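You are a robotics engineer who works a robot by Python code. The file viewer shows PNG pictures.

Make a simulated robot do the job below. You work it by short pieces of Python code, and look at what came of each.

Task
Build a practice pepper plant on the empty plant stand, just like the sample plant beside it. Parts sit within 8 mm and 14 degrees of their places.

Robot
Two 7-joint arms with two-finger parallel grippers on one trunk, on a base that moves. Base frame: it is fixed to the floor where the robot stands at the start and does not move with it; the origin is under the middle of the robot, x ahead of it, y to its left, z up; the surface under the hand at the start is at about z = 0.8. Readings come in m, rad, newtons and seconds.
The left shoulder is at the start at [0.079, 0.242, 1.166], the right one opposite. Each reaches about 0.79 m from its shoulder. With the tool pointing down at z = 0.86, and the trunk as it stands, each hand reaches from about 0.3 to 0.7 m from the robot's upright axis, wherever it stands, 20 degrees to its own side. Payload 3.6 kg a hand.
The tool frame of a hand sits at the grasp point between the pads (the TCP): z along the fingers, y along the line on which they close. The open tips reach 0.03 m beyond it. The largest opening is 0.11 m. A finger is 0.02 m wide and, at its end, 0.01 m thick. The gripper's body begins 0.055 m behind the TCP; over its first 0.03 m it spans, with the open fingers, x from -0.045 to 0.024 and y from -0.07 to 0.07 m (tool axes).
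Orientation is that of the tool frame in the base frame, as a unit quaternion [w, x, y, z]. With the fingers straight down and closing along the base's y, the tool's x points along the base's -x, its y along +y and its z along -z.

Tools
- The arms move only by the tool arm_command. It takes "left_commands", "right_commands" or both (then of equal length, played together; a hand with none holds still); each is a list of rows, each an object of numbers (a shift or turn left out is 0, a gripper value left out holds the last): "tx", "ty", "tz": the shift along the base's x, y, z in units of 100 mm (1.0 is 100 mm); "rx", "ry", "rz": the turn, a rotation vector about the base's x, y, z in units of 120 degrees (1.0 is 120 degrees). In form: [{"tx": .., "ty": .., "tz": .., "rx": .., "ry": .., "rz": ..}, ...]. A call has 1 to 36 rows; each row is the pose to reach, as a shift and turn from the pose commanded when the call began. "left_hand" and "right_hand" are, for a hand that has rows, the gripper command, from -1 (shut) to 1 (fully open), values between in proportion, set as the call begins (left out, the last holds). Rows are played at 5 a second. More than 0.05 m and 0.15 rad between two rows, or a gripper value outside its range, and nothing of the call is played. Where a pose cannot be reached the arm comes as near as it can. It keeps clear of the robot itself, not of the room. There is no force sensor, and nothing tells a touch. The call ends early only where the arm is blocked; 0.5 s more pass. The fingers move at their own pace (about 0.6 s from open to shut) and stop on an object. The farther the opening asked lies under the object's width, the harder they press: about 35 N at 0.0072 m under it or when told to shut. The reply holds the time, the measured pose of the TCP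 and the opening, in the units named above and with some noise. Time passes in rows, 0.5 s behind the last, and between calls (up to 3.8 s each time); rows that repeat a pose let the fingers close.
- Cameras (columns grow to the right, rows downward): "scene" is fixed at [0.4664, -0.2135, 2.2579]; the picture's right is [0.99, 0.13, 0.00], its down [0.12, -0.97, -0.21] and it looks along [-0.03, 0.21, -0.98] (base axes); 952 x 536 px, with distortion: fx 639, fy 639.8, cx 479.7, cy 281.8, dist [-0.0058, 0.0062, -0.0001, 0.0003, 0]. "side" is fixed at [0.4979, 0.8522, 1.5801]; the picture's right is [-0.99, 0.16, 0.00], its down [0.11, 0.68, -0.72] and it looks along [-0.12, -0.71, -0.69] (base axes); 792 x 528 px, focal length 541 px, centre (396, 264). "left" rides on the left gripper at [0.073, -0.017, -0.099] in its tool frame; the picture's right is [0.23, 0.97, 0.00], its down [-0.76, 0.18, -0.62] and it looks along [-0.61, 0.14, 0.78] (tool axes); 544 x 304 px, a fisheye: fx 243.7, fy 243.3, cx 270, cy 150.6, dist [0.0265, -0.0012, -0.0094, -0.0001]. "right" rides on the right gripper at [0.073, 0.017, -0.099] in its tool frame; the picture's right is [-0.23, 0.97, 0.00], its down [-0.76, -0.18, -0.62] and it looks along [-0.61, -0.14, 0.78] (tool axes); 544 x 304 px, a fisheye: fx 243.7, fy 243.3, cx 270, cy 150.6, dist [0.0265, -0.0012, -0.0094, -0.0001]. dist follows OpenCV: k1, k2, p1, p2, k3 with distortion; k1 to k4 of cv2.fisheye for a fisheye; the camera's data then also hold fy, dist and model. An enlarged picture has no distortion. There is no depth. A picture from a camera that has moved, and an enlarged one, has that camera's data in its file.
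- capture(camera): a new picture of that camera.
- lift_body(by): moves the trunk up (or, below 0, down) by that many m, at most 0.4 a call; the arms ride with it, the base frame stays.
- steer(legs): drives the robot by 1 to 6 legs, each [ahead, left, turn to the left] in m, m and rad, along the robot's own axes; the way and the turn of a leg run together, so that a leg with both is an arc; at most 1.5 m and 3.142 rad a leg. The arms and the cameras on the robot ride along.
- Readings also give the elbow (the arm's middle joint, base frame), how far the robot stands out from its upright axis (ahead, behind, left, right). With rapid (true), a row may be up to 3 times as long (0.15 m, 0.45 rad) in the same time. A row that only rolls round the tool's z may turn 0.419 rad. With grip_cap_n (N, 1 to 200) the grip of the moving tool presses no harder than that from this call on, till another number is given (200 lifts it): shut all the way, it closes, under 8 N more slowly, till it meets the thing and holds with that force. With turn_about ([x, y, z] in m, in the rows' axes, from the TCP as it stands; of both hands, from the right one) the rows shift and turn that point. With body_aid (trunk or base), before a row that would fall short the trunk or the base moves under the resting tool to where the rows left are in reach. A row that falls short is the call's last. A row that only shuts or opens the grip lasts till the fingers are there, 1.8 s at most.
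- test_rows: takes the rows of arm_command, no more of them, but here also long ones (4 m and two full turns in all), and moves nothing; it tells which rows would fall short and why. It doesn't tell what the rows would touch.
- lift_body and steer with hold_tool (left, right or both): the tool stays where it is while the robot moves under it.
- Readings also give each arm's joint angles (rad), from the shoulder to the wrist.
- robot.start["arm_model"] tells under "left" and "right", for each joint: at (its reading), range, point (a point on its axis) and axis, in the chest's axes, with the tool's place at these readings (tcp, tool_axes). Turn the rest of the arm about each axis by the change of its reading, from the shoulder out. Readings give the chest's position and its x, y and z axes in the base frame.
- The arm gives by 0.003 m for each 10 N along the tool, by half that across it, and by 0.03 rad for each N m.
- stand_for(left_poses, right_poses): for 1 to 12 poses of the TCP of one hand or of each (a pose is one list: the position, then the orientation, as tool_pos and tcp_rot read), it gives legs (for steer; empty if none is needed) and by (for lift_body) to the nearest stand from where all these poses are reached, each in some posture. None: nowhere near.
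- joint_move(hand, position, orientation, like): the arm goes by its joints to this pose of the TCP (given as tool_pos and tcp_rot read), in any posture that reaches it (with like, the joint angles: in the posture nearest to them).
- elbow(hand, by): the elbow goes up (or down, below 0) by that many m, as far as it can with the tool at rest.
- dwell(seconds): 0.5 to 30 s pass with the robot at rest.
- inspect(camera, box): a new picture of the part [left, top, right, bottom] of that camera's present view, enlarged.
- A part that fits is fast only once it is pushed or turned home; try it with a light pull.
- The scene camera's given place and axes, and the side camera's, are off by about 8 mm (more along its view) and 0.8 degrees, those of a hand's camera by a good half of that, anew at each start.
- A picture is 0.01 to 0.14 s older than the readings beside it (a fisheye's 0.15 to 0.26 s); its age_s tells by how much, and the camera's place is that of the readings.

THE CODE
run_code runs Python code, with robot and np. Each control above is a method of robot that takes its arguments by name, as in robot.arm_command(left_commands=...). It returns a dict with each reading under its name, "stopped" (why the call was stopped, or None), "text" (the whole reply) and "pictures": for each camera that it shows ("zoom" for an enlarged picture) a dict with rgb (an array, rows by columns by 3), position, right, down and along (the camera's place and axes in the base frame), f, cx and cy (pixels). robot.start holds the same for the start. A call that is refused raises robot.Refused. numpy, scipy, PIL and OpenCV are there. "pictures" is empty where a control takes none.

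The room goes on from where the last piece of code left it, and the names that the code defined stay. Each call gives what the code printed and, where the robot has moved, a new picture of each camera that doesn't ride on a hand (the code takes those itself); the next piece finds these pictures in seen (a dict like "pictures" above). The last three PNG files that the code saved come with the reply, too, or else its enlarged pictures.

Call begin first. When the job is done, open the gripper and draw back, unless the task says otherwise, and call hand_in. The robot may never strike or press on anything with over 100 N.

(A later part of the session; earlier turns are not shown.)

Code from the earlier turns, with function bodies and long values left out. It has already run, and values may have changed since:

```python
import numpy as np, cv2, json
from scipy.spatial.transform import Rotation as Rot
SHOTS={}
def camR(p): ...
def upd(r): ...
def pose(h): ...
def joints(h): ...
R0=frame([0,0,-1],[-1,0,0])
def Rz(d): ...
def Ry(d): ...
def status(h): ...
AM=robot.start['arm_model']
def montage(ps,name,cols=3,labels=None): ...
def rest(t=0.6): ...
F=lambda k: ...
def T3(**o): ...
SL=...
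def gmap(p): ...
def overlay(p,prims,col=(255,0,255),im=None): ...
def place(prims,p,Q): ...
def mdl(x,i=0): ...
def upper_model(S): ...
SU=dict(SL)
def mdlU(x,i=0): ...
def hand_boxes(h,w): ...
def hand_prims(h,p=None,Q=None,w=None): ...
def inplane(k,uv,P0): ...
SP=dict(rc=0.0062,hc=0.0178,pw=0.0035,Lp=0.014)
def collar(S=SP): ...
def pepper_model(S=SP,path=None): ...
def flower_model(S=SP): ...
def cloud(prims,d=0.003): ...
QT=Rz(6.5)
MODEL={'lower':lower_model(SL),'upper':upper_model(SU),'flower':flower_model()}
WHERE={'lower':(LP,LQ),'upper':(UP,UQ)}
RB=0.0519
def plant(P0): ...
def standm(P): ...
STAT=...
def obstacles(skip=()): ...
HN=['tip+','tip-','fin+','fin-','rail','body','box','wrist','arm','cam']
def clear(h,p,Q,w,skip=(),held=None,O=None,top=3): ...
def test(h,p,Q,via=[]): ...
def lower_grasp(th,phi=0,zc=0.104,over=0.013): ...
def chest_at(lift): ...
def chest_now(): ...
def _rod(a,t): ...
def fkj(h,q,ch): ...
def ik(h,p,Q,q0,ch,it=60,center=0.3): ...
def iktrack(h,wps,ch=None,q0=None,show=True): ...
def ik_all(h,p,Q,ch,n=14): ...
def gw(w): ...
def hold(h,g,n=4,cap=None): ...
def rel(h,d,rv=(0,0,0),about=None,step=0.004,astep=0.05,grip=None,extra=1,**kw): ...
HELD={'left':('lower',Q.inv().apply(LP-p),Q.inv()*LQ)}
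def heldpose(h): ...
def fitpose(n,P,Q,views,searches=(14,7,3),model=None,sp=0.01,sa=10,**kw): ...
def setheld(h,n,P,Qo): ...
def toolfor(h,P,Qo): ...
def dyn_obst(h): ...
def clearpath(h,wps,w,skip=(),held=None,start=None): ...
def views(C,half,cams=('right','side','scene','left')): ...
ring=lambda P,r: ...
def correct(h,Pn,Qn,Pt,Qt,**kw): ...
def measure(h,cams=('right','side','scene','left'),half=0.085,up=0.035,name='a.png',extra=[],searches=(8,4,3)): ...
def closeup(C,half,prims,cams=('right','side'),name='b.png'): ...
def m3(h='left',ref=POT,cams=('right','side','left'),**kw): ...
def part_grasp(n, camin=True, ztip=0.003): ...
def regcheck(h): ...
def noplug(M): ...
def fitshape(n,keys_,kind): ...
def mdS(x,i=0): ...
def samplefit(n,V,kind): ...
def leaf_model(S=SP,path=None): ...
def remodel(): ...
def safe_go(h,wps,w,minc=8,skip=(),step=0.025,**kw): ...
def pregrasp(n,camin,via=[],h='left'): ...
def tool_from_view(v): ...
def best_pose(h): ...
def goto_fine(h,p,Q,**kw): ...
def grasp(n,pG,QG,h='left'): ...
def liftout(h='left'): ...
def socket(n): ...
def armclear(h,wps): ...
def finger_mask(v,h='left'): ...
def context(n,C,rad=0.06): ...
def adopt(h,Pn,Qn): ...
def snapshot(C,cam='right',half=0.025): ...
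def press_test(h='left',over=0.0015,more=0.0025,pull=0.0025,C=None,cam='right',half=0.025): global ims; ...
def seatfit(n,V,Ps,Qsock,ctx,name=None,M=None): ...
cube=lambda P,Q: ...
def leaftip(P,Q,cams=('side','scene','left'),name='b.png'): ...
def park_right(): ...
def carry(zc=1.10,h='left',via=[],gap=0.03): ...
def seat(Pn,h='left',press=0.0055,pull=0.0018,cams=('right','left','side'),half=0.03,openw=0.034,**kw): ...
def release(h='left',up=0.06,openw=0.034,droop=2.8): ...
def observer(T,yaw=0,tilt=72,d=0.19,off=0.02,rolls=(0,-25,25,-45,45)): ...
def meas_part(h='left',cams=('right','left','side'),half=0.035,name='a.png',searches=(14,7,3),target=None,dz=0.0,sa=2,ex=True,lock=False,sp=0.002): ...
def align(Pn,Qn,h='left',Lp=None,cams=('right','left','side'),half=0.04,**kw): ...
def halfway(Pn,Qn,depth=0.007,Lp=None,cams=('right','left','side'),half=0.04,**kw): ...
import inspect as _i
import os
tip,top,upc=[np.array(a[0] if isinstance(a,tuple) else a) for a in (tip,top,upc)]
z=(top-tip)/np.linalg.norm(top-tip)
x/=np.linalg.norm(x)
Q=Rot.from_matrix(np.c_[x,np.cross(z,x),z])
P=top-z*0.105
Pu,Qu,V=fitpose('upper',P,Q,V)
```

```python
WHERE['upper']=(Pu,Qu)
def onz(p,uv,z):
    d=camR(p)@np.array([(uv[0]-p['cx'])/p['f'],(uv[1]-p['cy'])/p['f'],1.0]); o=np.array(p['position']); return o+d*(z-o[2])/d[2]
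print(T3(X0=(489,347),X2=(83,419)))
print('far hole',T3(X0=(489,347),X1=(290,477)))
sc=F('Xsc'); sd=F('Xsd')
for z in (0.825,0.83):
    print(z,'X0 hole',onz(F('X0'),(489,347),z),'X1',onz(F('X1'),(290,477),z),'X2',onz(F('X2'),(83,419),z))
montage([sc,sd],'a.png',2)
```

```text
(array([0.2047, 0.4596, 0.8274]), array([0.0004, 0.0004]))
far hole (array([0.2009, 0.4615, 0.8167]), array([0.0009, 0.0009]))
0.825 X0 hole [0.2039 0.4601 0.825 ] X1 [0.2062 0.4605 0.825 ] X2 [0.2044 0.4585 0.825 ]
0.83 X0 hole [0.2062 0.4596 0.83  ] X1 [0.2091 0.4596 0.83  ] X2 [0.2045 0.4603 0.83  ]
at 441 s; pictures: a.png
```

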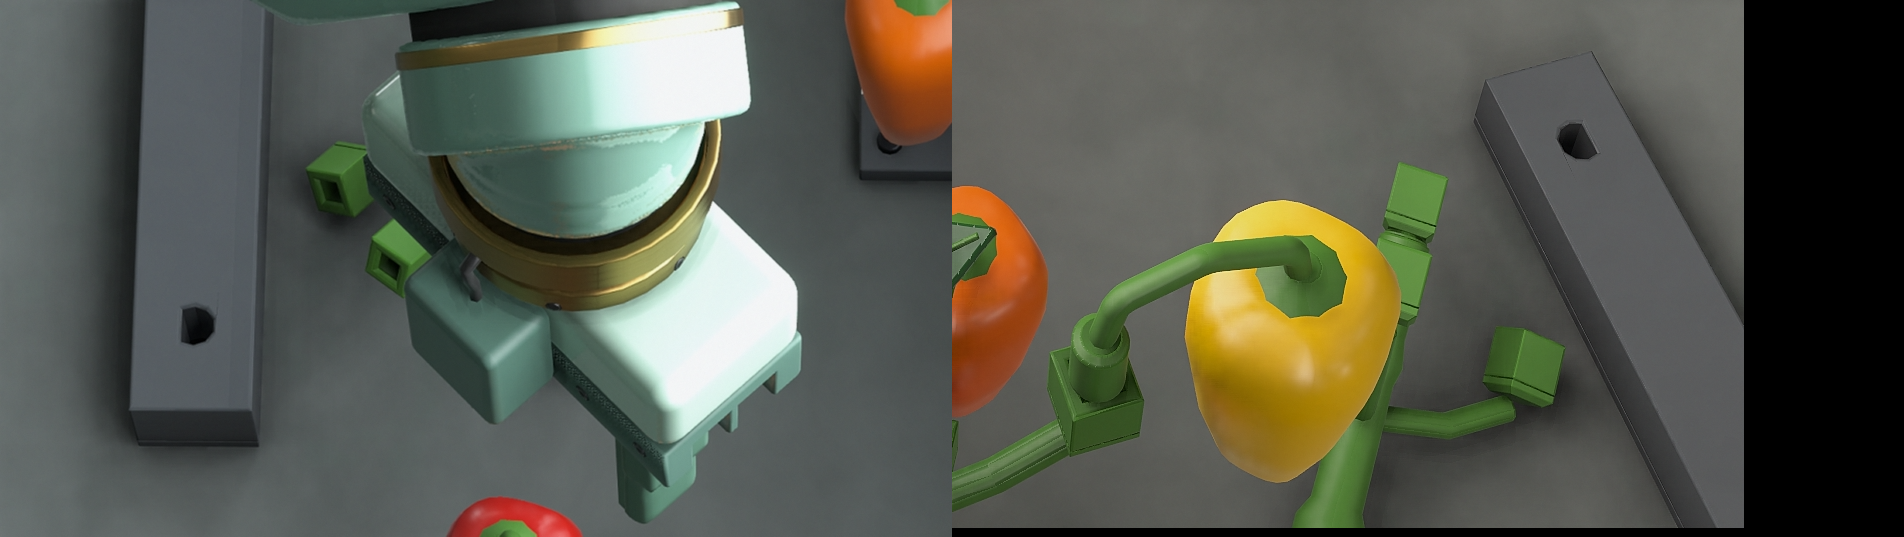

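```python
print([np.round(onz(sc,uv,0.827),3) for uv in [(130,410),(252,410),(145,0),(264,20),(197,325)]])
h0=np.array([0.205,0.4597,0.827])
g=np.array([[x,y,z] for x in np.arange(-0.02,0.0201,0.004) for y in np.arange(-0.03,0.22,0.004) for z in (-0.02,-0.01,0)])
STAT['srack']=Rz(6.5).apply(g)+h0
Pl,Ql=WHERE['lower']; print(Pl,Ql.as_euler('ZYX',degrees=True))
Pt=Pl+Ql.apply([0,0,SL['t1']]); Qt=Ql*Rz(180)
print('target',Pt,Qt.as_euler('ZYX',degrees=True))
print('q now',joints('left'), AM['left']['range'])
ch=chest_now()
for th in (40,50,60,70,80):
    ps,Qs=lower_grasp(th,0,0.105)
    pG,QG=Pu+Qu.apply(ps),Qu*Qs; pI,QI=Pt+Qt.apply(ps),Qt*Qs
    print('th',th,'pick',pG,clear('left',pG,QG,0.04,skip=('upper',)),clear('left',pG,QG,0.04)[:1],'ins',pI,clear('left',pI,QI,0.04,skip=('upper',)))
    for nm,(p,Q) in (('pick',(pG,QG)),('ins',(pI,QI))):
        for q,m,el in ik_all('left',p,Q,ch): print('    ',nm,np.round(q,2),round(m,2),np.round(el,2))
```

```text
[array([0.19 , 0.429, 0.827]), array([0.229, 0.434, 0.827]), array([0.173, 0.574, 0.827]), array([0.213, 0.572, 0.827]), array([0.207, 0.461, 0.827])]
[0.3891 0.26   0.8608] [ 6.4178  0.1427 -0.116 ]
target [0.3894 0.2603 0.9755] [-173.5822   -0.1427    0.116 ]
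q now [ 1.613  1.552 -1.381  1.997 -2.229  2.089  0.614] [[-1.15192, 2.96706], [-0.40143, 2.56563], [-2.56563, 2.56563], [0.03491, 2.51327], [-2.86234, 2.86234], [-2.86234, 2.86234], [-3.00197, 3.00197]]
th 40 pick [0.2693 0.4776 0.8657] [(22.7, 'srack', 'tip-'), (33.0, 'table', ''), (41.2, 'red', 'body')] [(12.0, 'upper', 'tip+')] ins [0.3767 0.2591 1.0915] [(89.5, 'lower', 'tip-'), (94.9, 'orange', 'tip-'), (94.9, 'red', 'tip+')]
     pick [ 0.02  1.76 -0.89  1.83  1.05 -0.66 -1.19] 0.68 [0.08 0.42 1.28]
     pick [ 0.58  1.71 -1.36  1.83 -2.44  0.76  1.47] 0.43 [0.05 0.43 1.27]
     pick [-1.02  2.37 -0.57  1.83  2.49  0.37 -2.49] 0.13 [0.26 0.34 1.32]
th 50 pick [0.2679 0.4752 0.8644] [(24.1, 'srack', 'tip-'), (32.4, 'table', ''), (34.6, 'red', 'body')] [(12.0, 'upper', 'tip-')] ins [0.3788 0.2593 1.0936] [(89.0, 'lower', 'tip-'), (93.6, 'orange', 'tip-'), (93.7, 'red', 'tip+')]
     pick [ 1.23  1.72 -2.    1.92  0.75 -0.91 -0.98] 0.56 [0.03 0.43 1.25]
     ins [ 1.78  1.74 -1.72  2.51 -2.57  1.35 -2.51] 0.0 [0.03 0.43 1.24]
     ins [ 1.59  1.74 -1.55  2.51  1.32 -1.32  1.41] 0.0 [0.03 0.43 1.25]
th 60 pick [0.2667 0.4732 0.8627] [(25.2, 'srack', 'tip-'), (32.3, 'table', ''), (34.4, 'red', 'body')] [(12.0, 'upper', 'tip-')] ins [0.3812 0.2596 1.0953] [(89.2, 'lower', 'tip-'), (92.8, 'orange', 'tip-'), (92.9, 'red', 'tip+')]
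     pick [ 0.79  1.66 -1.69  1.97  0.45 -1.06 -0.58] 0.55 [0.05 0.43 1.25]
     ins [ 1.83  1.65 -1.69  2.41 -2.4   1.53 -2.66] 0.1 [0.06 0.43 1.25]
     ins [ 1.87  1.65 -1.73  2.41  1.64 -1.53  1.37] 0.1 [0.06 0.43 1.25]
th 70 pick [0.2656 0.4713 0.8606] [(25.6, 'srack', 'fin-'), (32.6, 'table', ''), (34.3, 'red', 'body')] [(12.0, 'upper', 'tip-')] ins [0.3839 0.2599 1.0965] [(89.9, 'lower', 'tip-'), (92.6, 'orange', 'tip-'), (92.7, 'red', 'tip+')]
     pick [ 0.93  1.59 -1.92  1.98  0.31 -1.3  -0.32] 0.54 [0.06 0.43 1.23]
     pick [-0.66  0.69  0.39  1.98  0.24 -1.2  -1.45] 0.5 [-0.09  0.32  1.06]
     pick [ 0.98 -0.19  1.98  1.98  0.41 -1.19  2.21] 0.21 [0.29 0.08 1.05]
     pick [ 0.35  1.59 -1.35  1.98  2.72  1.3   2.11] 0.14 [0.07 0.43 1.23]
     ins [ 1.29  1.55 -1.1   2.29  1.89 -1.7   1.38] 0.22 [0.09 0.43 1.25]
     ins [ 1.86  1.56 -1.67  2.29 -2.28  1.69 -2.79] 0.21 [0.09 0.43 1.25]
th 80 pick [0.2647 0.4699 0.8582] [(22.1, 'srack', 'fin-'), (33.5, 'table', ''), (35.6, 'red', 'body')] [(12.0, 'upper', 'tip-')] ins [0.3867 0.2602 1.0973] [(91.0, 'lower', 'tip-'), (92.9, 'orange', 'tip-'), (93.0, 'red', 'tip+')]
     pick [ 0.76  1.5  -1.84  1.94  0.25 -1.56 -0.09] 0.57 [0.08 0.42 1.21]
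     pick [ 0.26  1.5  -1.32  1.94  2.46  1.55  2.1 ] 0.4 [0.07 0.42 1.2 ]
     pick [ 0.68 -0.32  1.75  1.94  0.61 -0.96  2.31] 0.08 [0.22 0.04 0.99]
     ins [ 1.78  1.46 -1.57  2.16  2.11 -1.87  1.41] 0.35 [0.12 0.42 1.26]
     ins [ 1.83  1.46 -1.63  2.16 -2.21  1.86 -2.92] 0.09 [0.12 0.42 1.26]
at 441 s; pictures: none, as the robot has not moved
```

```python
th=75
ps,Qs=lower_grasp(th,0,0.105)
pG,QG=Pu+Qu.apply(ps),Qu*Qs; pI,QI=Pt+Qt.apply(ps),Qt*Qs
print(pG,QG.apply([0,0,1]),QG.apply([1,0,0]))
pA=np.array([0.36,0.33,1.26]); QA=pose('left')[1]
out=iktrack('left',[(pA,QA)]); qA=out[-1][0]
pB=np.array([0.33,0.42,1.22])
for q,m,el in ik_all('left',pB,QG,ch,n=20):
    print(np.round(q,2),round(m,2),np.round(el,2))
    path=[fkj('left',qA+(q-qA)*s,ch) for s in np.linspace(0,1,9)]
    print('   ',[np.round(a[0],2).tolist() for a in path])
```

```text
[0.2651 0.4706 0.8595] [ 0.4145  0.7052 -0.5752] [0.2925 0.4953 0.818 ]
   q [ 2.67  1.36 -2.06  1.78 -2.41  2.69  0.18] err 0.0 margin 0.17 elbow [0.11 0.41 1.32]
[ 0.63  2.2  -0.55  2.4  -2.6   1.54  1.33] 0.12 [-0.01  0.37  1.41]
    [[0.36, 0.33, 1.26], [0.36, 0.35, 1.21], [0.36, 0.37, 1.18], [0.34, 0.39, 1.15], [0.32, 0.42, 1.14], [0.31, 0.44, 1.15], [0.3, 0.45, 1.17], [0.31, 0.45, 1.2], [0.33, 0.42, 1.22]]
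[ 2.12  1.8  -1.63  2.4   1.65 -2.34 -0.92] 0.12 [0.02 0.42 1.23]
    [[0.36, 0.33, 1.26], [0.4, 0.28, 1.25], [0.43, 0.21, 1.28], [0.44, 0.17, 1.36], [0.46, 0.2, 1.44], [0.47, 0.28, 1.44], [0.47, 0.36, 1.37], [0.41, 0.4, 1.28], [0.33, 0.42, 1.22]]
[ 1.52 -0.32  1.12  2.4  -0.47 -1.68  2.69] 0.08 [0.36 0.04 1.22]
    [[0.36, 0.33, 1.26], [0.43, 0.23, 1.37], [0.42, 0.05, 1.47], [0.29, -0.09, 1.57], [0.1, -0.07, 1.66], [0.0, 0.11, 1.7], [0.06, 0.34, 1.63], [0.22, 0.46, 1.46], [0.33, 0.42, 1.22]]
[ 2.64  1.84 -2.07  2.4   2.85  2.52  0.25] 0.01 [0.03 0.42 1.19]
    [[0.36, 0.33, 1.26], [0.29, 0.24, 1.28], [0.21, 0.2, 1.34], [0.16, 0.23, 1.43], [0.15, 0.31, 1.49], [0.19, 0.41, 1.5], [0.26, 0.47, 1.44], [0.31, 0.48, 1.33], [0.33, 0.42, 1.22]]
at 441 s; pictures: none, as the robot has not moved
```

```python
pB=np.array([0.33,0.46,1.20]); QB=Rz(-120.5)*Ry(-25)*R0
print(QB.apply([0,0,1]),QB.apply([1,0,0]))
if QB.apply([0,0,1])[1]<0: QB=Rz(-120.5)*Ry(25)*R0
print(QB.apply([0,0,1]),QB.apply([1,0,0]))
qB,e,m,_=ik('left',pB,QB,np.array([2.12,1.8,-1.63,2.3,1.65,-2.3,-0.92]),ch,it=80); print(np.round(qB,2),e,m)
print([np.round(fkj('left',qA+(qB-qA)*s,ch)[0],2).tolist() for s in np.linspace(0,1,9)])
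pre=pG-QG.apply([0,0,0.03])
wps=[(np.array([0.27,0.46,1.05]),QB),(pre+[0,0,0.08],QG),(pre,QG),(pG,QG)]
iktrack('left',wps+[(pG+[0,0,0.10],QG),(np.array([0.27,0.46,1.16]),QG),(np.array([0.33,0.36,1.17]),Rz(-60)*QI),(pI+[0,0,0.06],QI),(pI,QI)],q0=qB)
print(clearpath('left',wps,0.04,start=(pB,QB)))
```

```text
[-0.2145 -0.3641 -0.9063] [ 0.46    0.7809 -0.4226]
[ 0.2145  0.3641 -0.9063] [0.46   0.7809 0.4226]
[ 1.55  1.76 -1.07  1.96  2.11 -2.21 -1.2 ] 2.910808970556544e-16 0.5529289990588735
[[0.36, 0.33, 1.26], [0.4, 0.28, 1.25], [0.43, 0.22, 1.3], [0.46, 0.2, 1.39], [0.49, 0.27, 1.46], [0.51, 0.38, 1.44], [0.49, 0.46, 1.35], [0.42, 0.47, 1.25], [0.33, 0.46, 1.2]]
   q [ 1.45  2.03 -1.53  2.18  1.56 -1.48 -1.41] err 0.0 margin 0.33 elbow [-0.05  0.41  1.28]
   q [ 1.01  1.83 -1.85  2.3   0.4  -1.5  -0.41] err 0.0 margin 0.21 elbow [0.01 0.42 1.28]
   q [ 0.71  1.59 -1.75  2.09  0.3  -1.53 -0.17] err 0.0 margin 0.43 elbow [0.06 0.43 1.23]
   q [ 0.59  1.55 -1.63  1.96  0.27 -1.43 -0.2 ] err 0.0 margin 0.55 elbow [0.07 0.43 1.22]
   q [ 0.6   1.83 -1.47  2.24  0.4  -1.4  -0.36] err 0.0 margin 0.28 elbow [0.03 0.42 1.3 ]
   q [ 1.14  2.22 -1.19  2.47  1.13 -1.45 -1.06] err 0.0 margin 0.04 elbow [-0.08  0.38  1.34]
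   q [ 1.    1.85 -0.71  1.92  2.56 -1.84 -0.18] err 0.0 margin 0.3 elbow [0.02 0.42 1.31]
   q [ 1.11  1.41 -0.63  2.19  2.3  -2.19  1.59] err 0.0 margin 0.33 elbow [0.12 0.42 1.23]
   q [ 0.9   1.47 -0.65  2.23  2.02 -1.89  1.43] err 0.0 margin 0.28 elbow [0.11 0.42 1.23]
[(111.4, 'red', 'tip+'), (36.5, 'red', 'rail'), (13.7, 'upper', 'tip-'), (12.0, 'upper', 'tip+')]
at 441 s; pictures: none, as the robot has not moved
```

```python
safe_go('left',[(pA,QA)],0.04,minc=30)
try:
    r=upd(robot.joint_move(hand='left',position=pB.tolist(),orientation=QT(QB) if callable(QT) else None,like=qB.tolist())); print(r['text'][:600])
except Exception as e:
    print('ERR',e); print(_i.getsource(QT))
status('left'); print(joints('left'))
```

```text
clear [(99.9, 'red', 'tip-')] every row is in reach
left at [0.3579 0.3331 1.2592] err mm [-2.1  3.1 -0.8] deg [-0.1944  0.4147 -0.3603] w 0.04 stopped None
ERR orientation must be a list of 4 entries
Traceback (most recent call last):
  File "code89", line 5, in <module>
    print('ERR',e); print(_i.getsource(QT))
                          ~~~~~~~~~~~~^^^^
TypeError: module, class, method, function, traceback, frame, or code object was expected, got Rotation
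at 443 s; pictures: scene, side
```

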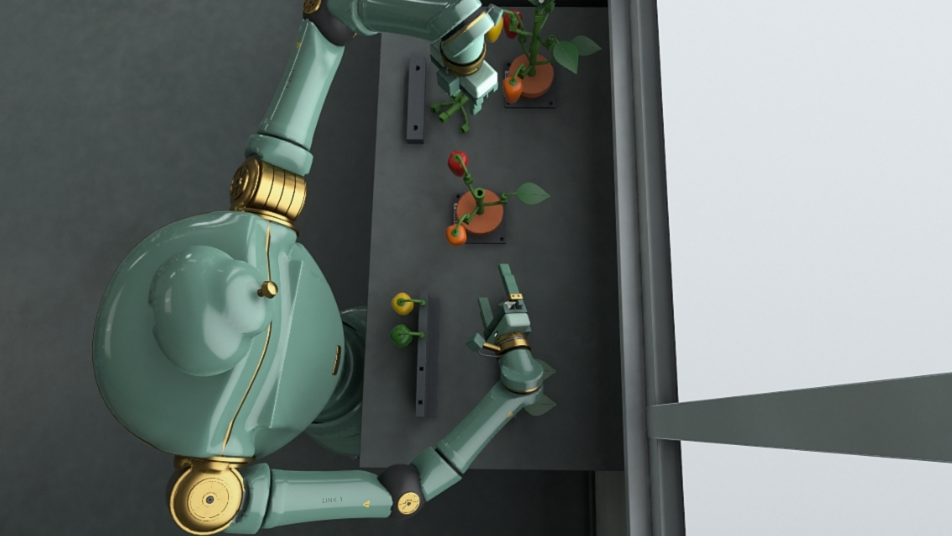

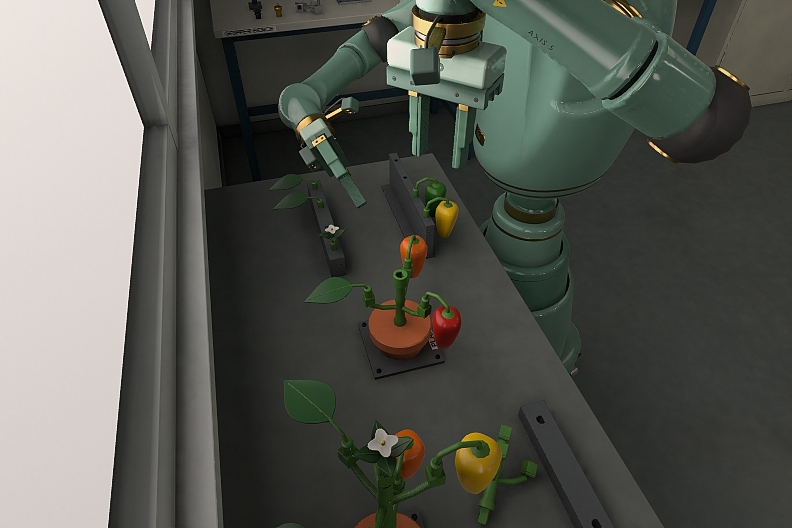

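```python
def wxyz(Q):
    x,y,z,w=Q.as_quat(); return [float(w),float(x),float(y),float(z)]
try:
    r=upd(robot.joint_move(hand='left',position=pB.tolist(),orientation=wxyz(QB),like=qB.tolist())); print(r['text'][:600])
except robot.Refused as e:
    print('ERR',e)
status('left'); print(joints('left'))
```

```text
t: 449.2
left_tool_pos: [0.3301, 0.4614, 1.2004]
left_tcp_rot: [-0.108, 0.847, 0.485, 0.187]
left_gripper_width: 0.04
left_joint angles: [1.443, 1.773, -0.974, 1.958, 2.105, -2.178, -1.213]
left_elbow: [0.0201, 0.4257, 1.2742]
right_tool_pos: [0.4513, 0.0387, 1.0089]
right_tcp_rot: [-0.233, 0.021, 0.81, 0.538]
right_gripper_width: 0.1099
right_joint angles: [1.143, 0.014, -1.276, 1.014, -1.26, 1.21, -2.909]
right_elbow: [0.3275, -0.3422, 1.1023]
trunk travel left (down, up): [-0.366, 0.397]
robot x, y, heading: [-0.0021, -0.1302, 0.001]
stands out: [0.573, 0.275, 0.634, 0.302]
chest position: 
left pos [0.3301 0.4614 1.2004] z [ 0.2122  0.3646 -0.9067] x [0.4592 0.7818 0.4218] w 0.04 q [ 1.443  1.773 -0.974  1.958  2.105 -2.178 -1.213] elb [0.0201, 0.4257, 1.2742] stopped None
[ 1.443  1.773 -0.974  1.958  2.105 -2.178 -1.213]
at 449 s; pictures: scene, side
```

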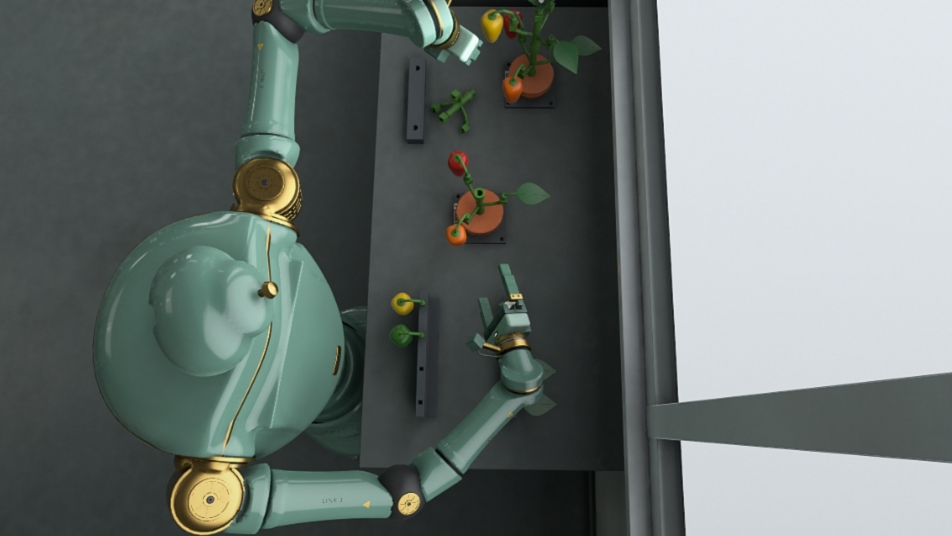

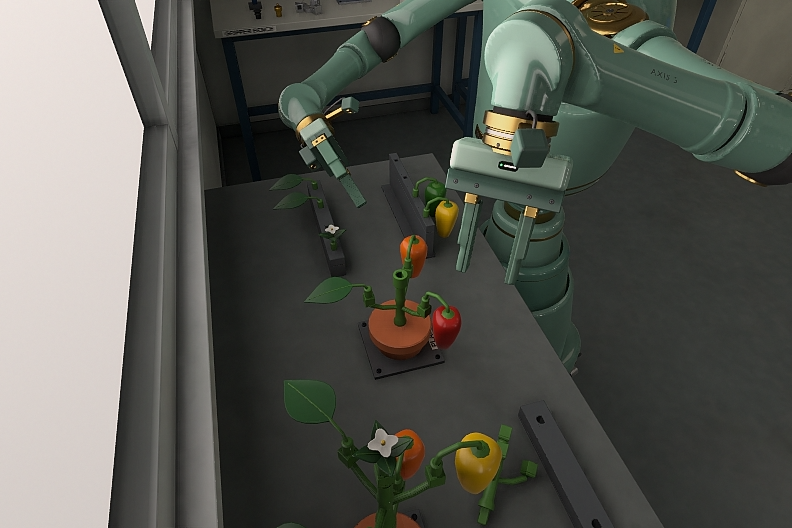

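```python
safe_go('left',[(np.array([0.27,0.46,1.05]),QB),(pre+[0,0,0.08],QG)],0.04,minc=25,step=0.015); rest(0.8); status('left')
C=Pu+Qu.apply([0,0,0.06])
V=views(C,0.08,('left','side','scene'))
montage([overlay(v,place(MODEL['upper'],Pu,Qu)+hand_prims('left')[:2]) for v in V],'a.png',2)
```

```text
clear [(111.4, 'red', 'tip+'), (36.5, 'red', 'rail')] every row is in reach
left at [0.2521 0.4499 0.9557] err mm [-0.6121  0.4929 -1.0084] deg [ 0.1726 -0.1837 -0.1495] w 0.04 stopped None
left pos [0.252  0.4498 0.9561] z [ 0.4161  0.7057 -0.5734] x [0.291  0.4941 0.8193] w 0.04 q [ 1.501  1.902 -2.246  2.306  0.382 -1.501 -0.585] elb [-0.0276, 0.4187, 1.247] stopped None
at 454 s; pictures: scene, side, a.png
```

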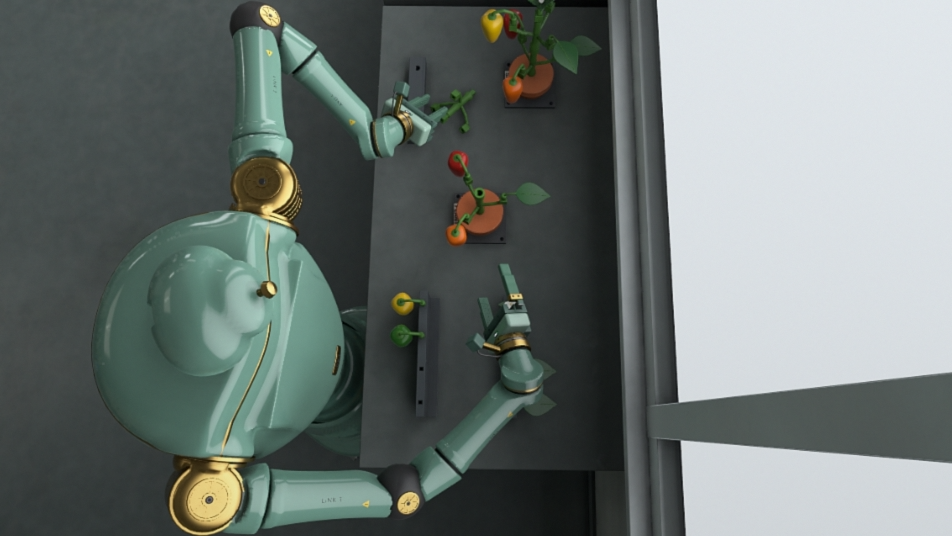

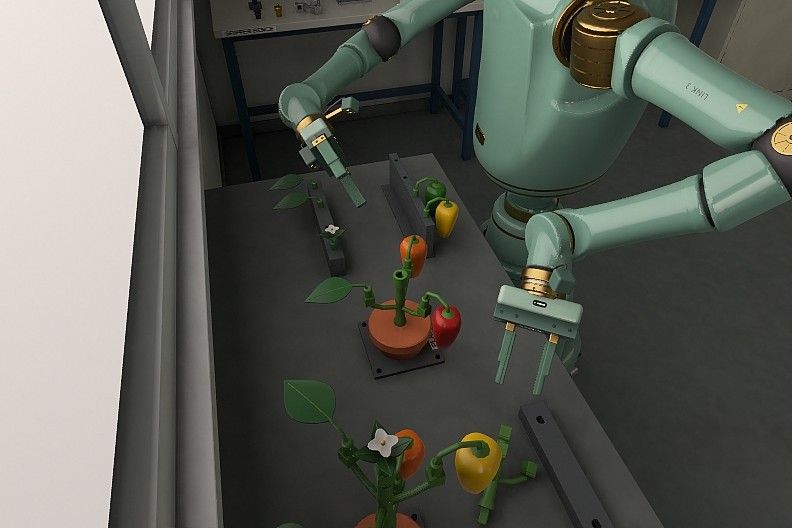

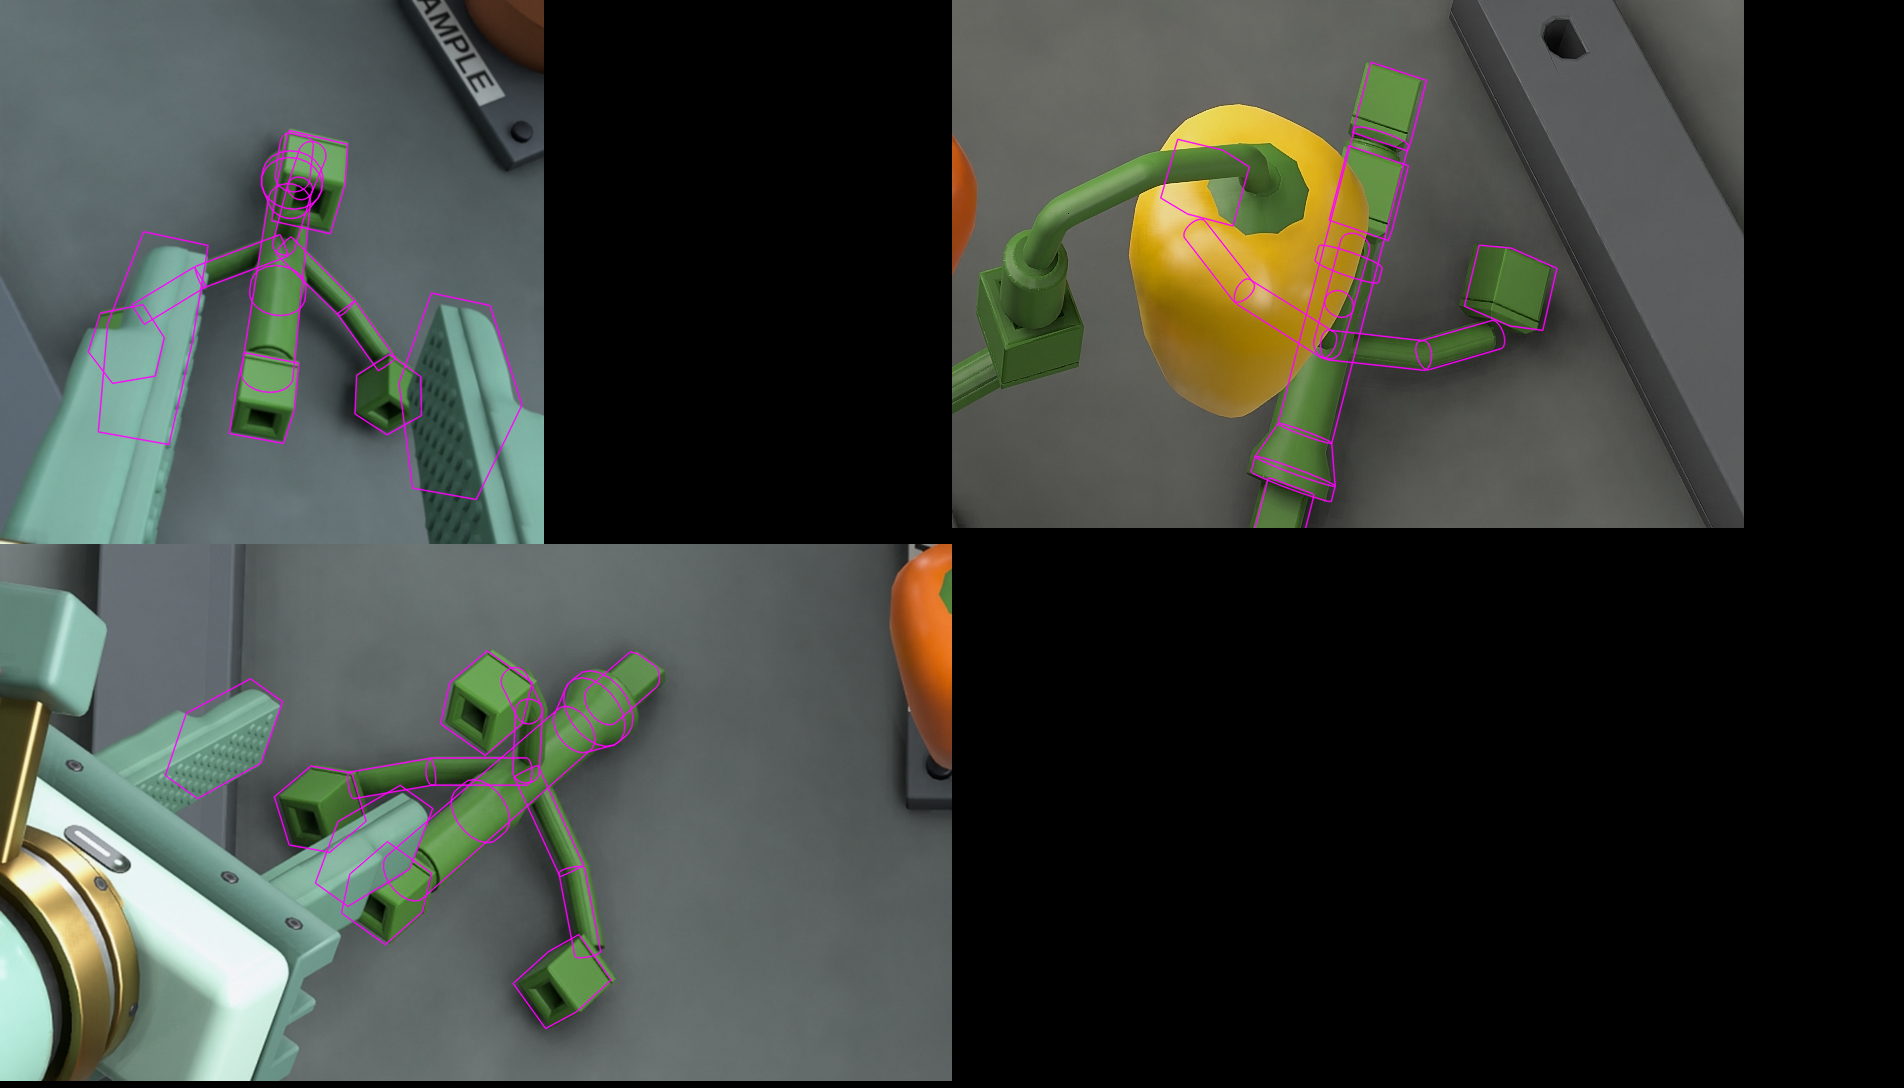

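```python
safe_go('left',[(pre,QG)],0.04,minc=10,step=0.008); rest(0.6)
goto_fine('left',pG,QG,step=0.004); rest(0.8); p,Q=best_pose('left'); print('err',np.round((p-pG)*1000,1))
V=views(Pu+Qu.apply([0,0,0.09]),0.05,('left','side','scene'))
montage([overlay(v,place(MODEL['upper'],Pu,Qu)+hand_prims('left')[:2]) for v in V],'a.png',2)
```

```text
clear [(13.7, 'upper', 'tip-')] every row is in reach
left at [0.2546 0.4473 0.8767] err mm [ 1.8879 -2.1071 -0.0084] deg [ 0.0763 -0.1216 -0.0349] w 0.04 stopped None
left moved mm [  9.2  27.  -16.9] of [ 11.2  24.4 -17.2] turn [0. 0. 0.] at [0.264  0.4742 0.8599] w 0.04 None
err [-0.9  2.4  0.5]
at 460 s; pictures: scene, side, a.png
```

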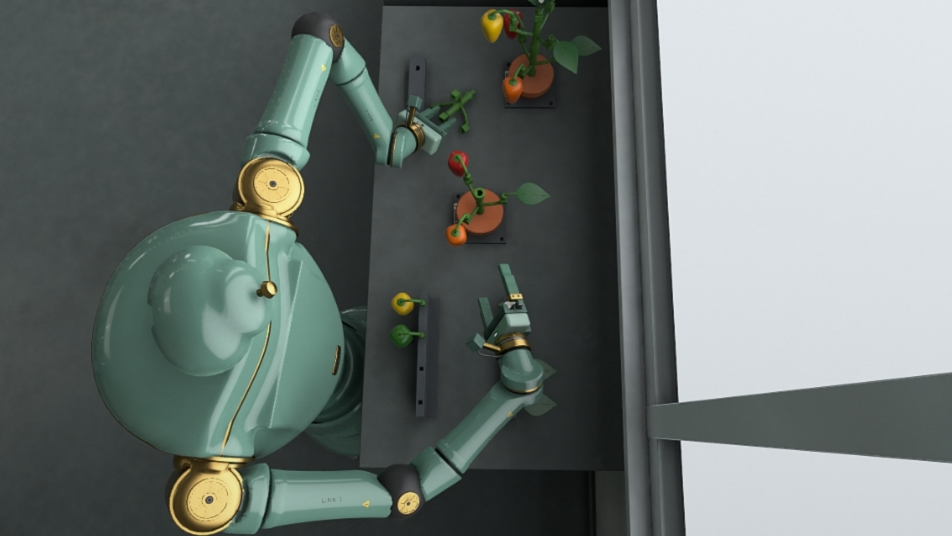

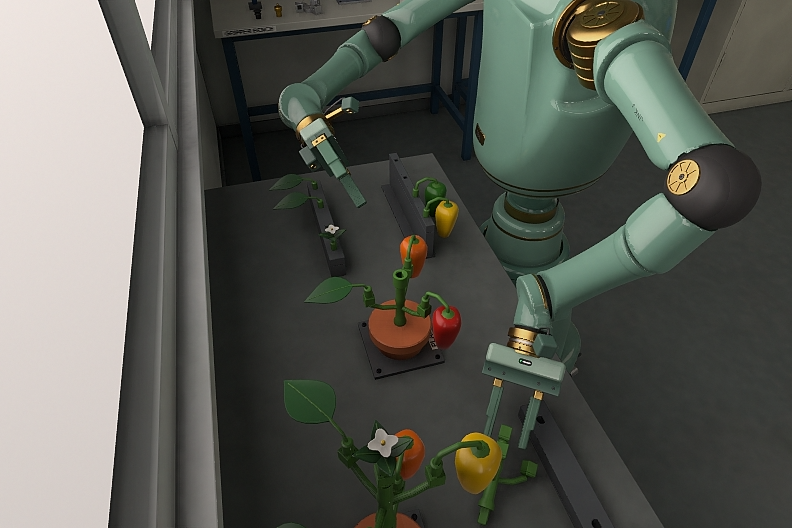

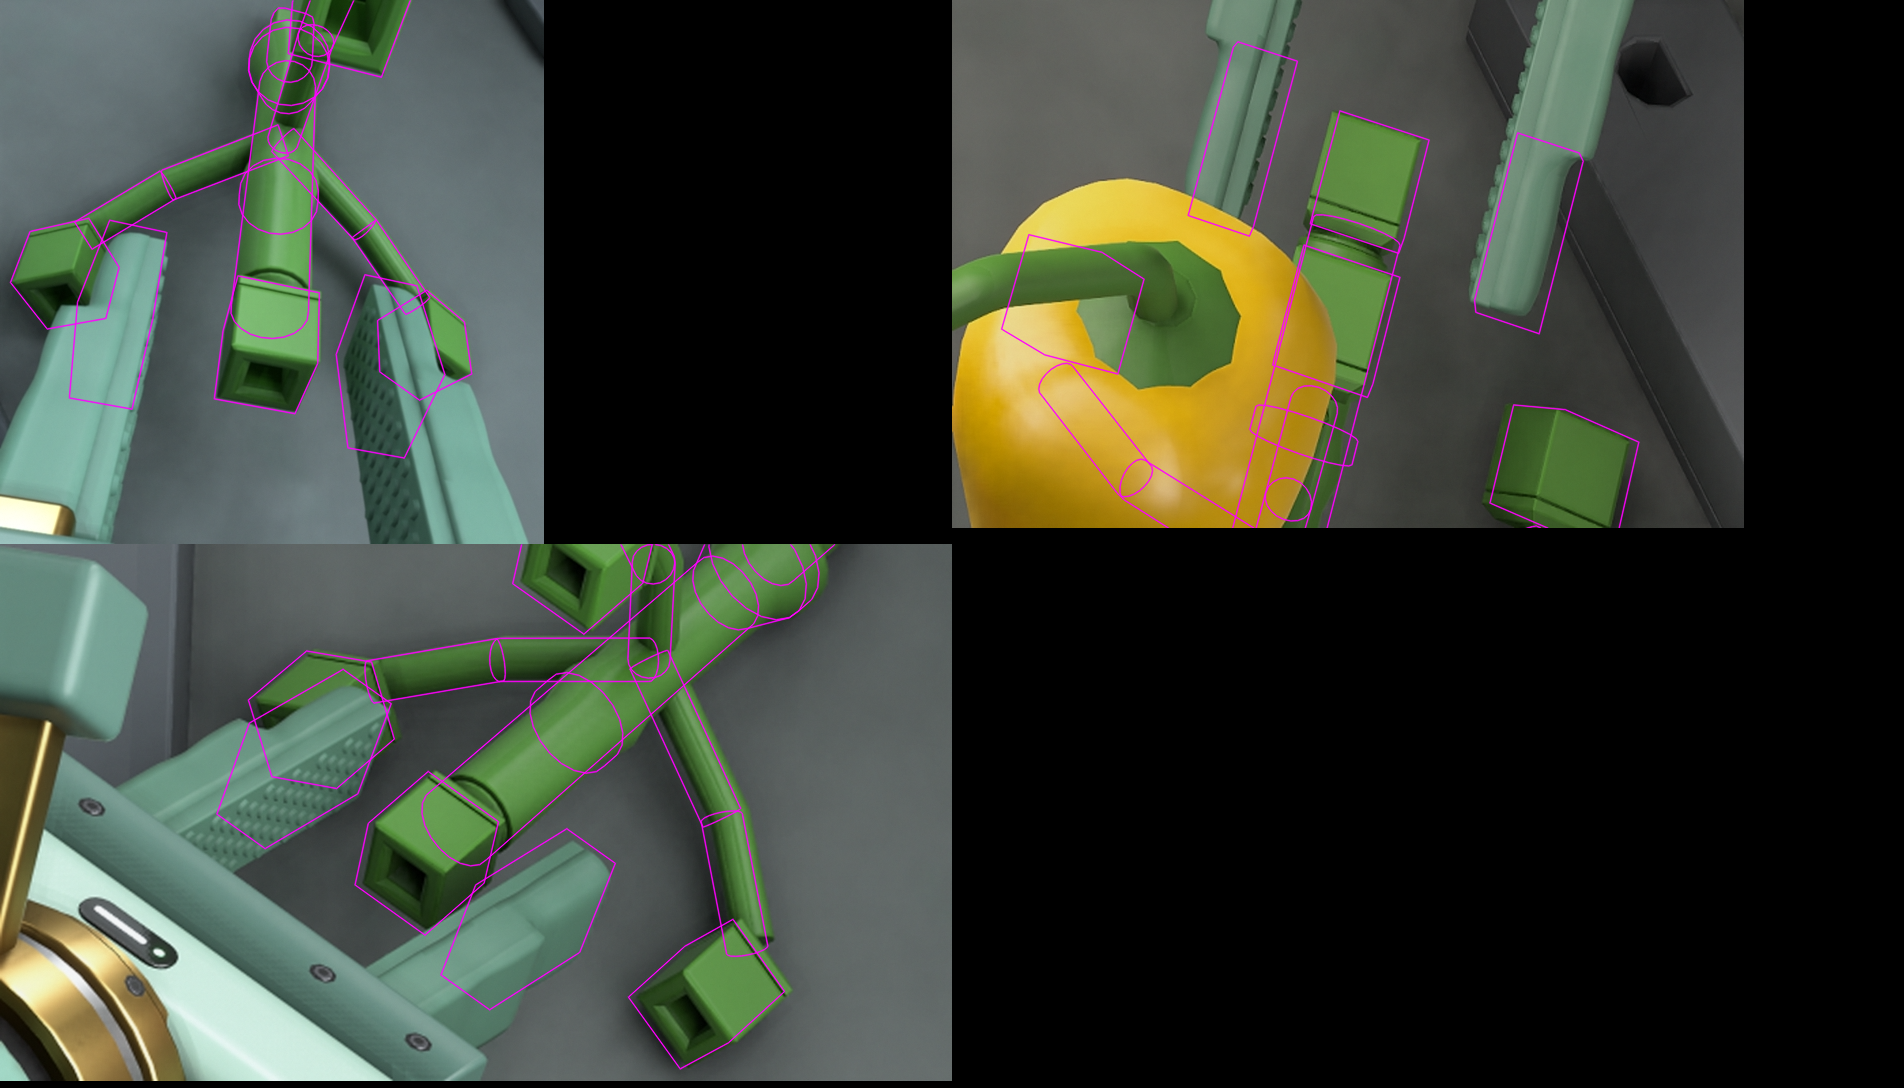

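```python
goto_fine('left',pG,QG); rest(0.6); p,Q=best_pose('left'); print('err',np.round((p-pG)*1000,1))
hold('left',-1,6,cap=10); hold('left',-1,3,cap=200); rest(0.6)
V=views(Pu+Qu.apply([0,0,0.06]),0.075,('left','side','scene'))
Pn,Qn,V=fitpose('upper',Pu,Qu,V,searches=(10,5,3))
setheld('left','upper',Pn,Qn)
montage([overlay(v,place(MODEL['upper'],Pn,Qn)+hand_prims('left')[:2]) for v in V],'a.png',2)
```

```text
left moved mm [ 2.2 -3.4 -1.2] of [ 0.9 -2.4 -0.5] turn [0. 0. 0.] at [0.2662 0.4704 0.8588] w 0.04 None
err [ 0.4 -0.9  0.1]
left width 0.0159 pos [0.2662, 0.4709, 0.859] None
left width 0.0155 pos [0.2657, 0.4717, 0.8587] None
fit: [(275, 0.29), (237, 0.56), (363, 0.29)] shifts mm [ 0.6 -0.   1. ]
  change mm [1.6 0.8 1.1] deg [-0.02  0.15  0.05] -> [0.3238 0.5684 0.8146] ZYX [ 59.1  -69.79   0.49]
held upper [ 28.6   1.1 117.6] [   0.    14.8 -180. ]
at 465 s; pictures: scene, side, a.png
```

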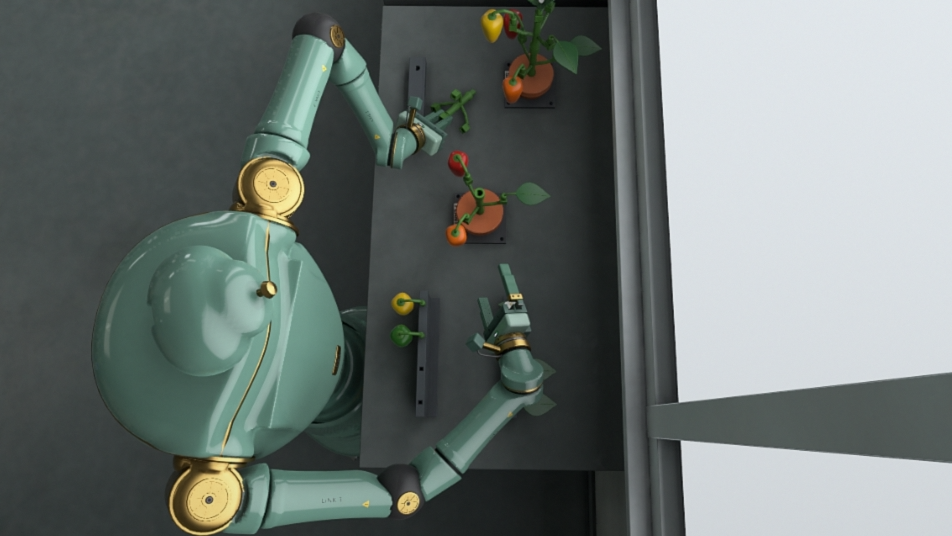

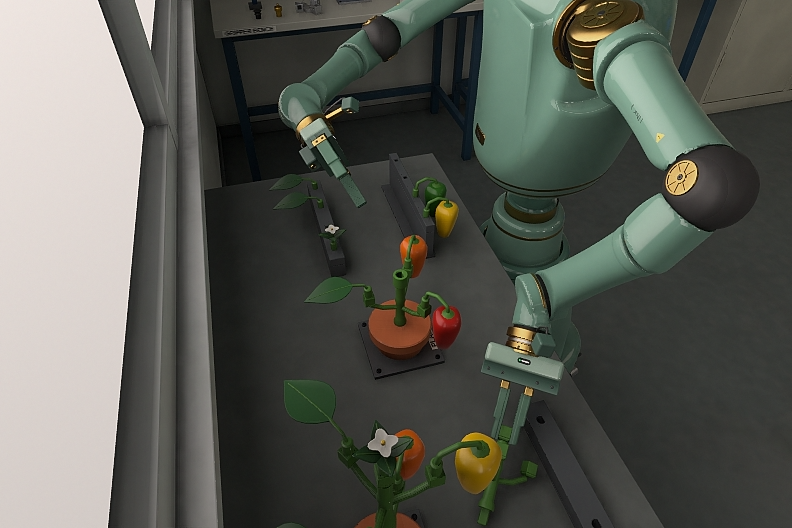

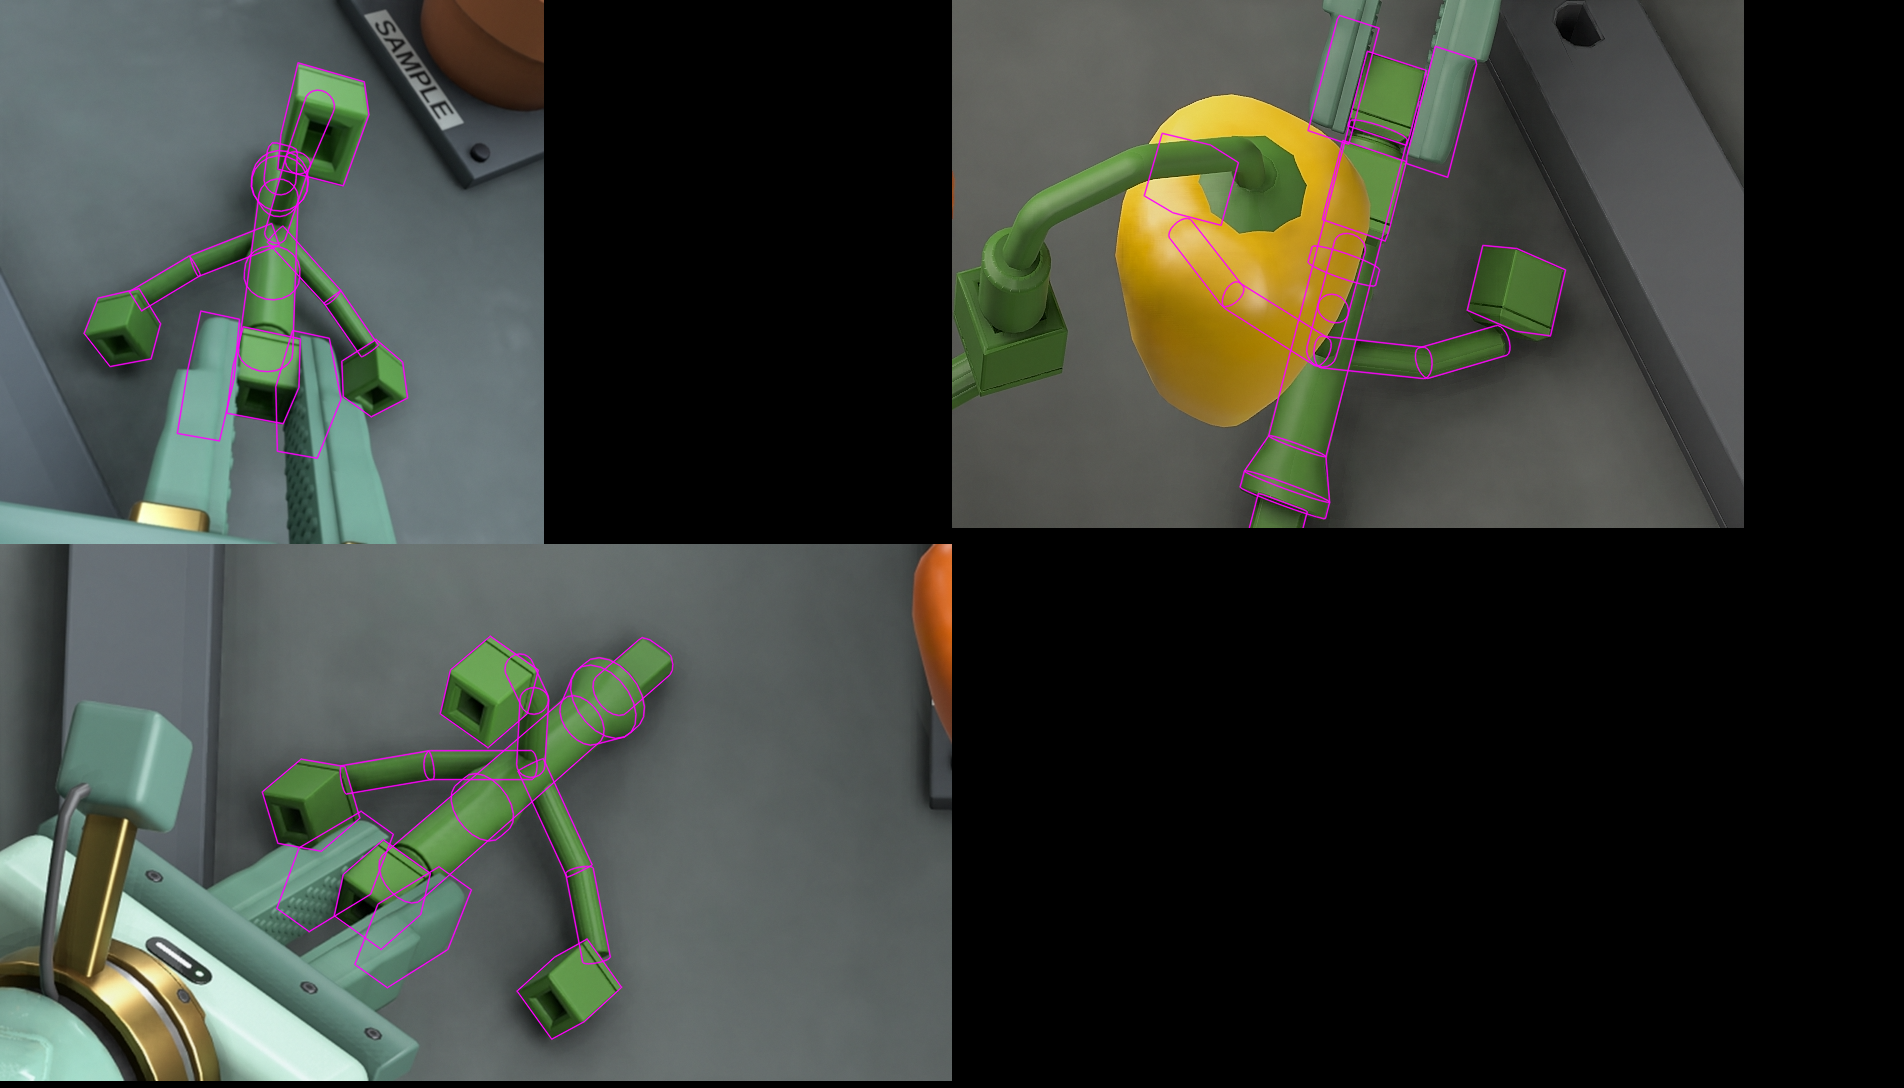

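```python
WHERE.pop('upper')
rel('left',[0,0,0.04],step=0.005); rest(0.6)
Pn,Qn,V=measure('left',cams=('left','side','scene'),up=0.02,half=0.075)
setheld('left','upper',Pn,Qn)
_s0=socket
def socket(n):
    if n=='upper':
        Pl,Ql=WHERE['lower']; return Pl+Ql.apply([0,0,SL['t1']]),Ql*Rz(180)
    return _s0(n)
Pt,Qt=socket('upper')
pI,QI=toolfor('left',Pt,Qt); p,Q=pose('left')
Q1=Rz(-127)*QI
wps=[(np.array([0.26,0.46,0.96]),Q),(np.array([0.29,0.46,1.10]),Q1),(np.array([0.31,0.42,1.17]),Rz(-95)*QI),(np.array([0.35,0.34,1.18]),Rz(-45)*QI),(pI+[0,0,0.08],QI),(pI+[0,0,0.04],QI)]
print(clearpath('left',wps,0.016,held=HELD['left'])); iktrack('left',wps); print(test('left',*wps[-1],via=wps[:-1]))
```

```text
left moved mm [-0.4 -2.4 42.3] of [ 0.  0. 40.] turn [-0.2  0.1 -0.1] at [0.2654 0.4693 0.901 ] w 0.0155 None
fit: [(317, 0.24), (249, 0.48), (300, 0.17)] shifts mm [1.4 0.3 1.2]
  change mm [-0.3  1.5 -1.9] deg [ 0.02 -0.03 -0.02] -> [0.3233 0.5673 0.8544] ZYX [ 59.09 -69.64   0.41]
held upper [ 27.7   0.1 119.6] [   0.    14.9 -180. ]
[(29.7, 'red', 'rail'), (44.0, 'red', 'rail'), (83.8, 'red', 'HELD'), (54.2, 'red', 'HELD'), (52.7, 'red', 'HELD'), (18.8, 'lower', 'HELD')]
   q [ 0.97  1.83 -1.79  2.27  0.41 -1.45 -0.44] err 0.0 margin 0.25 elbow [0.01 0.42 1.28]
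   q [ 0.81  1.79 -0.81  1.56  2.62 -2.04 -1.59] err 0.0 margin 0.25 elbow [0.04 0.42 1.3 ]
   q [ 0.81  1.85 -0.62  1.66  2.74 -2.07 -0.89] err 0.0 margin 0.12 elbow [0.03 0.42 1.32]
   q [ 0.83  1.81 -0.51  1.97  2.49 -1.79  0.16] err 0.0 margin 0.38 elbow [0.03 0.42 1.31]
   q [-0.02  1.88  0.33  2.16  2.26 -1.66  1.28] err 0.0 margin 0.36 elbow [0.09 0.41 1.35]
   q [-0.11  1.81  0.33  2.2   2.12 -1.61  1.3 ] err 0.0 margin 0.31 elbow [0.1  0.42 1.33]
every row is in reach
at 468 s; pictures: scene, side, a.png
```

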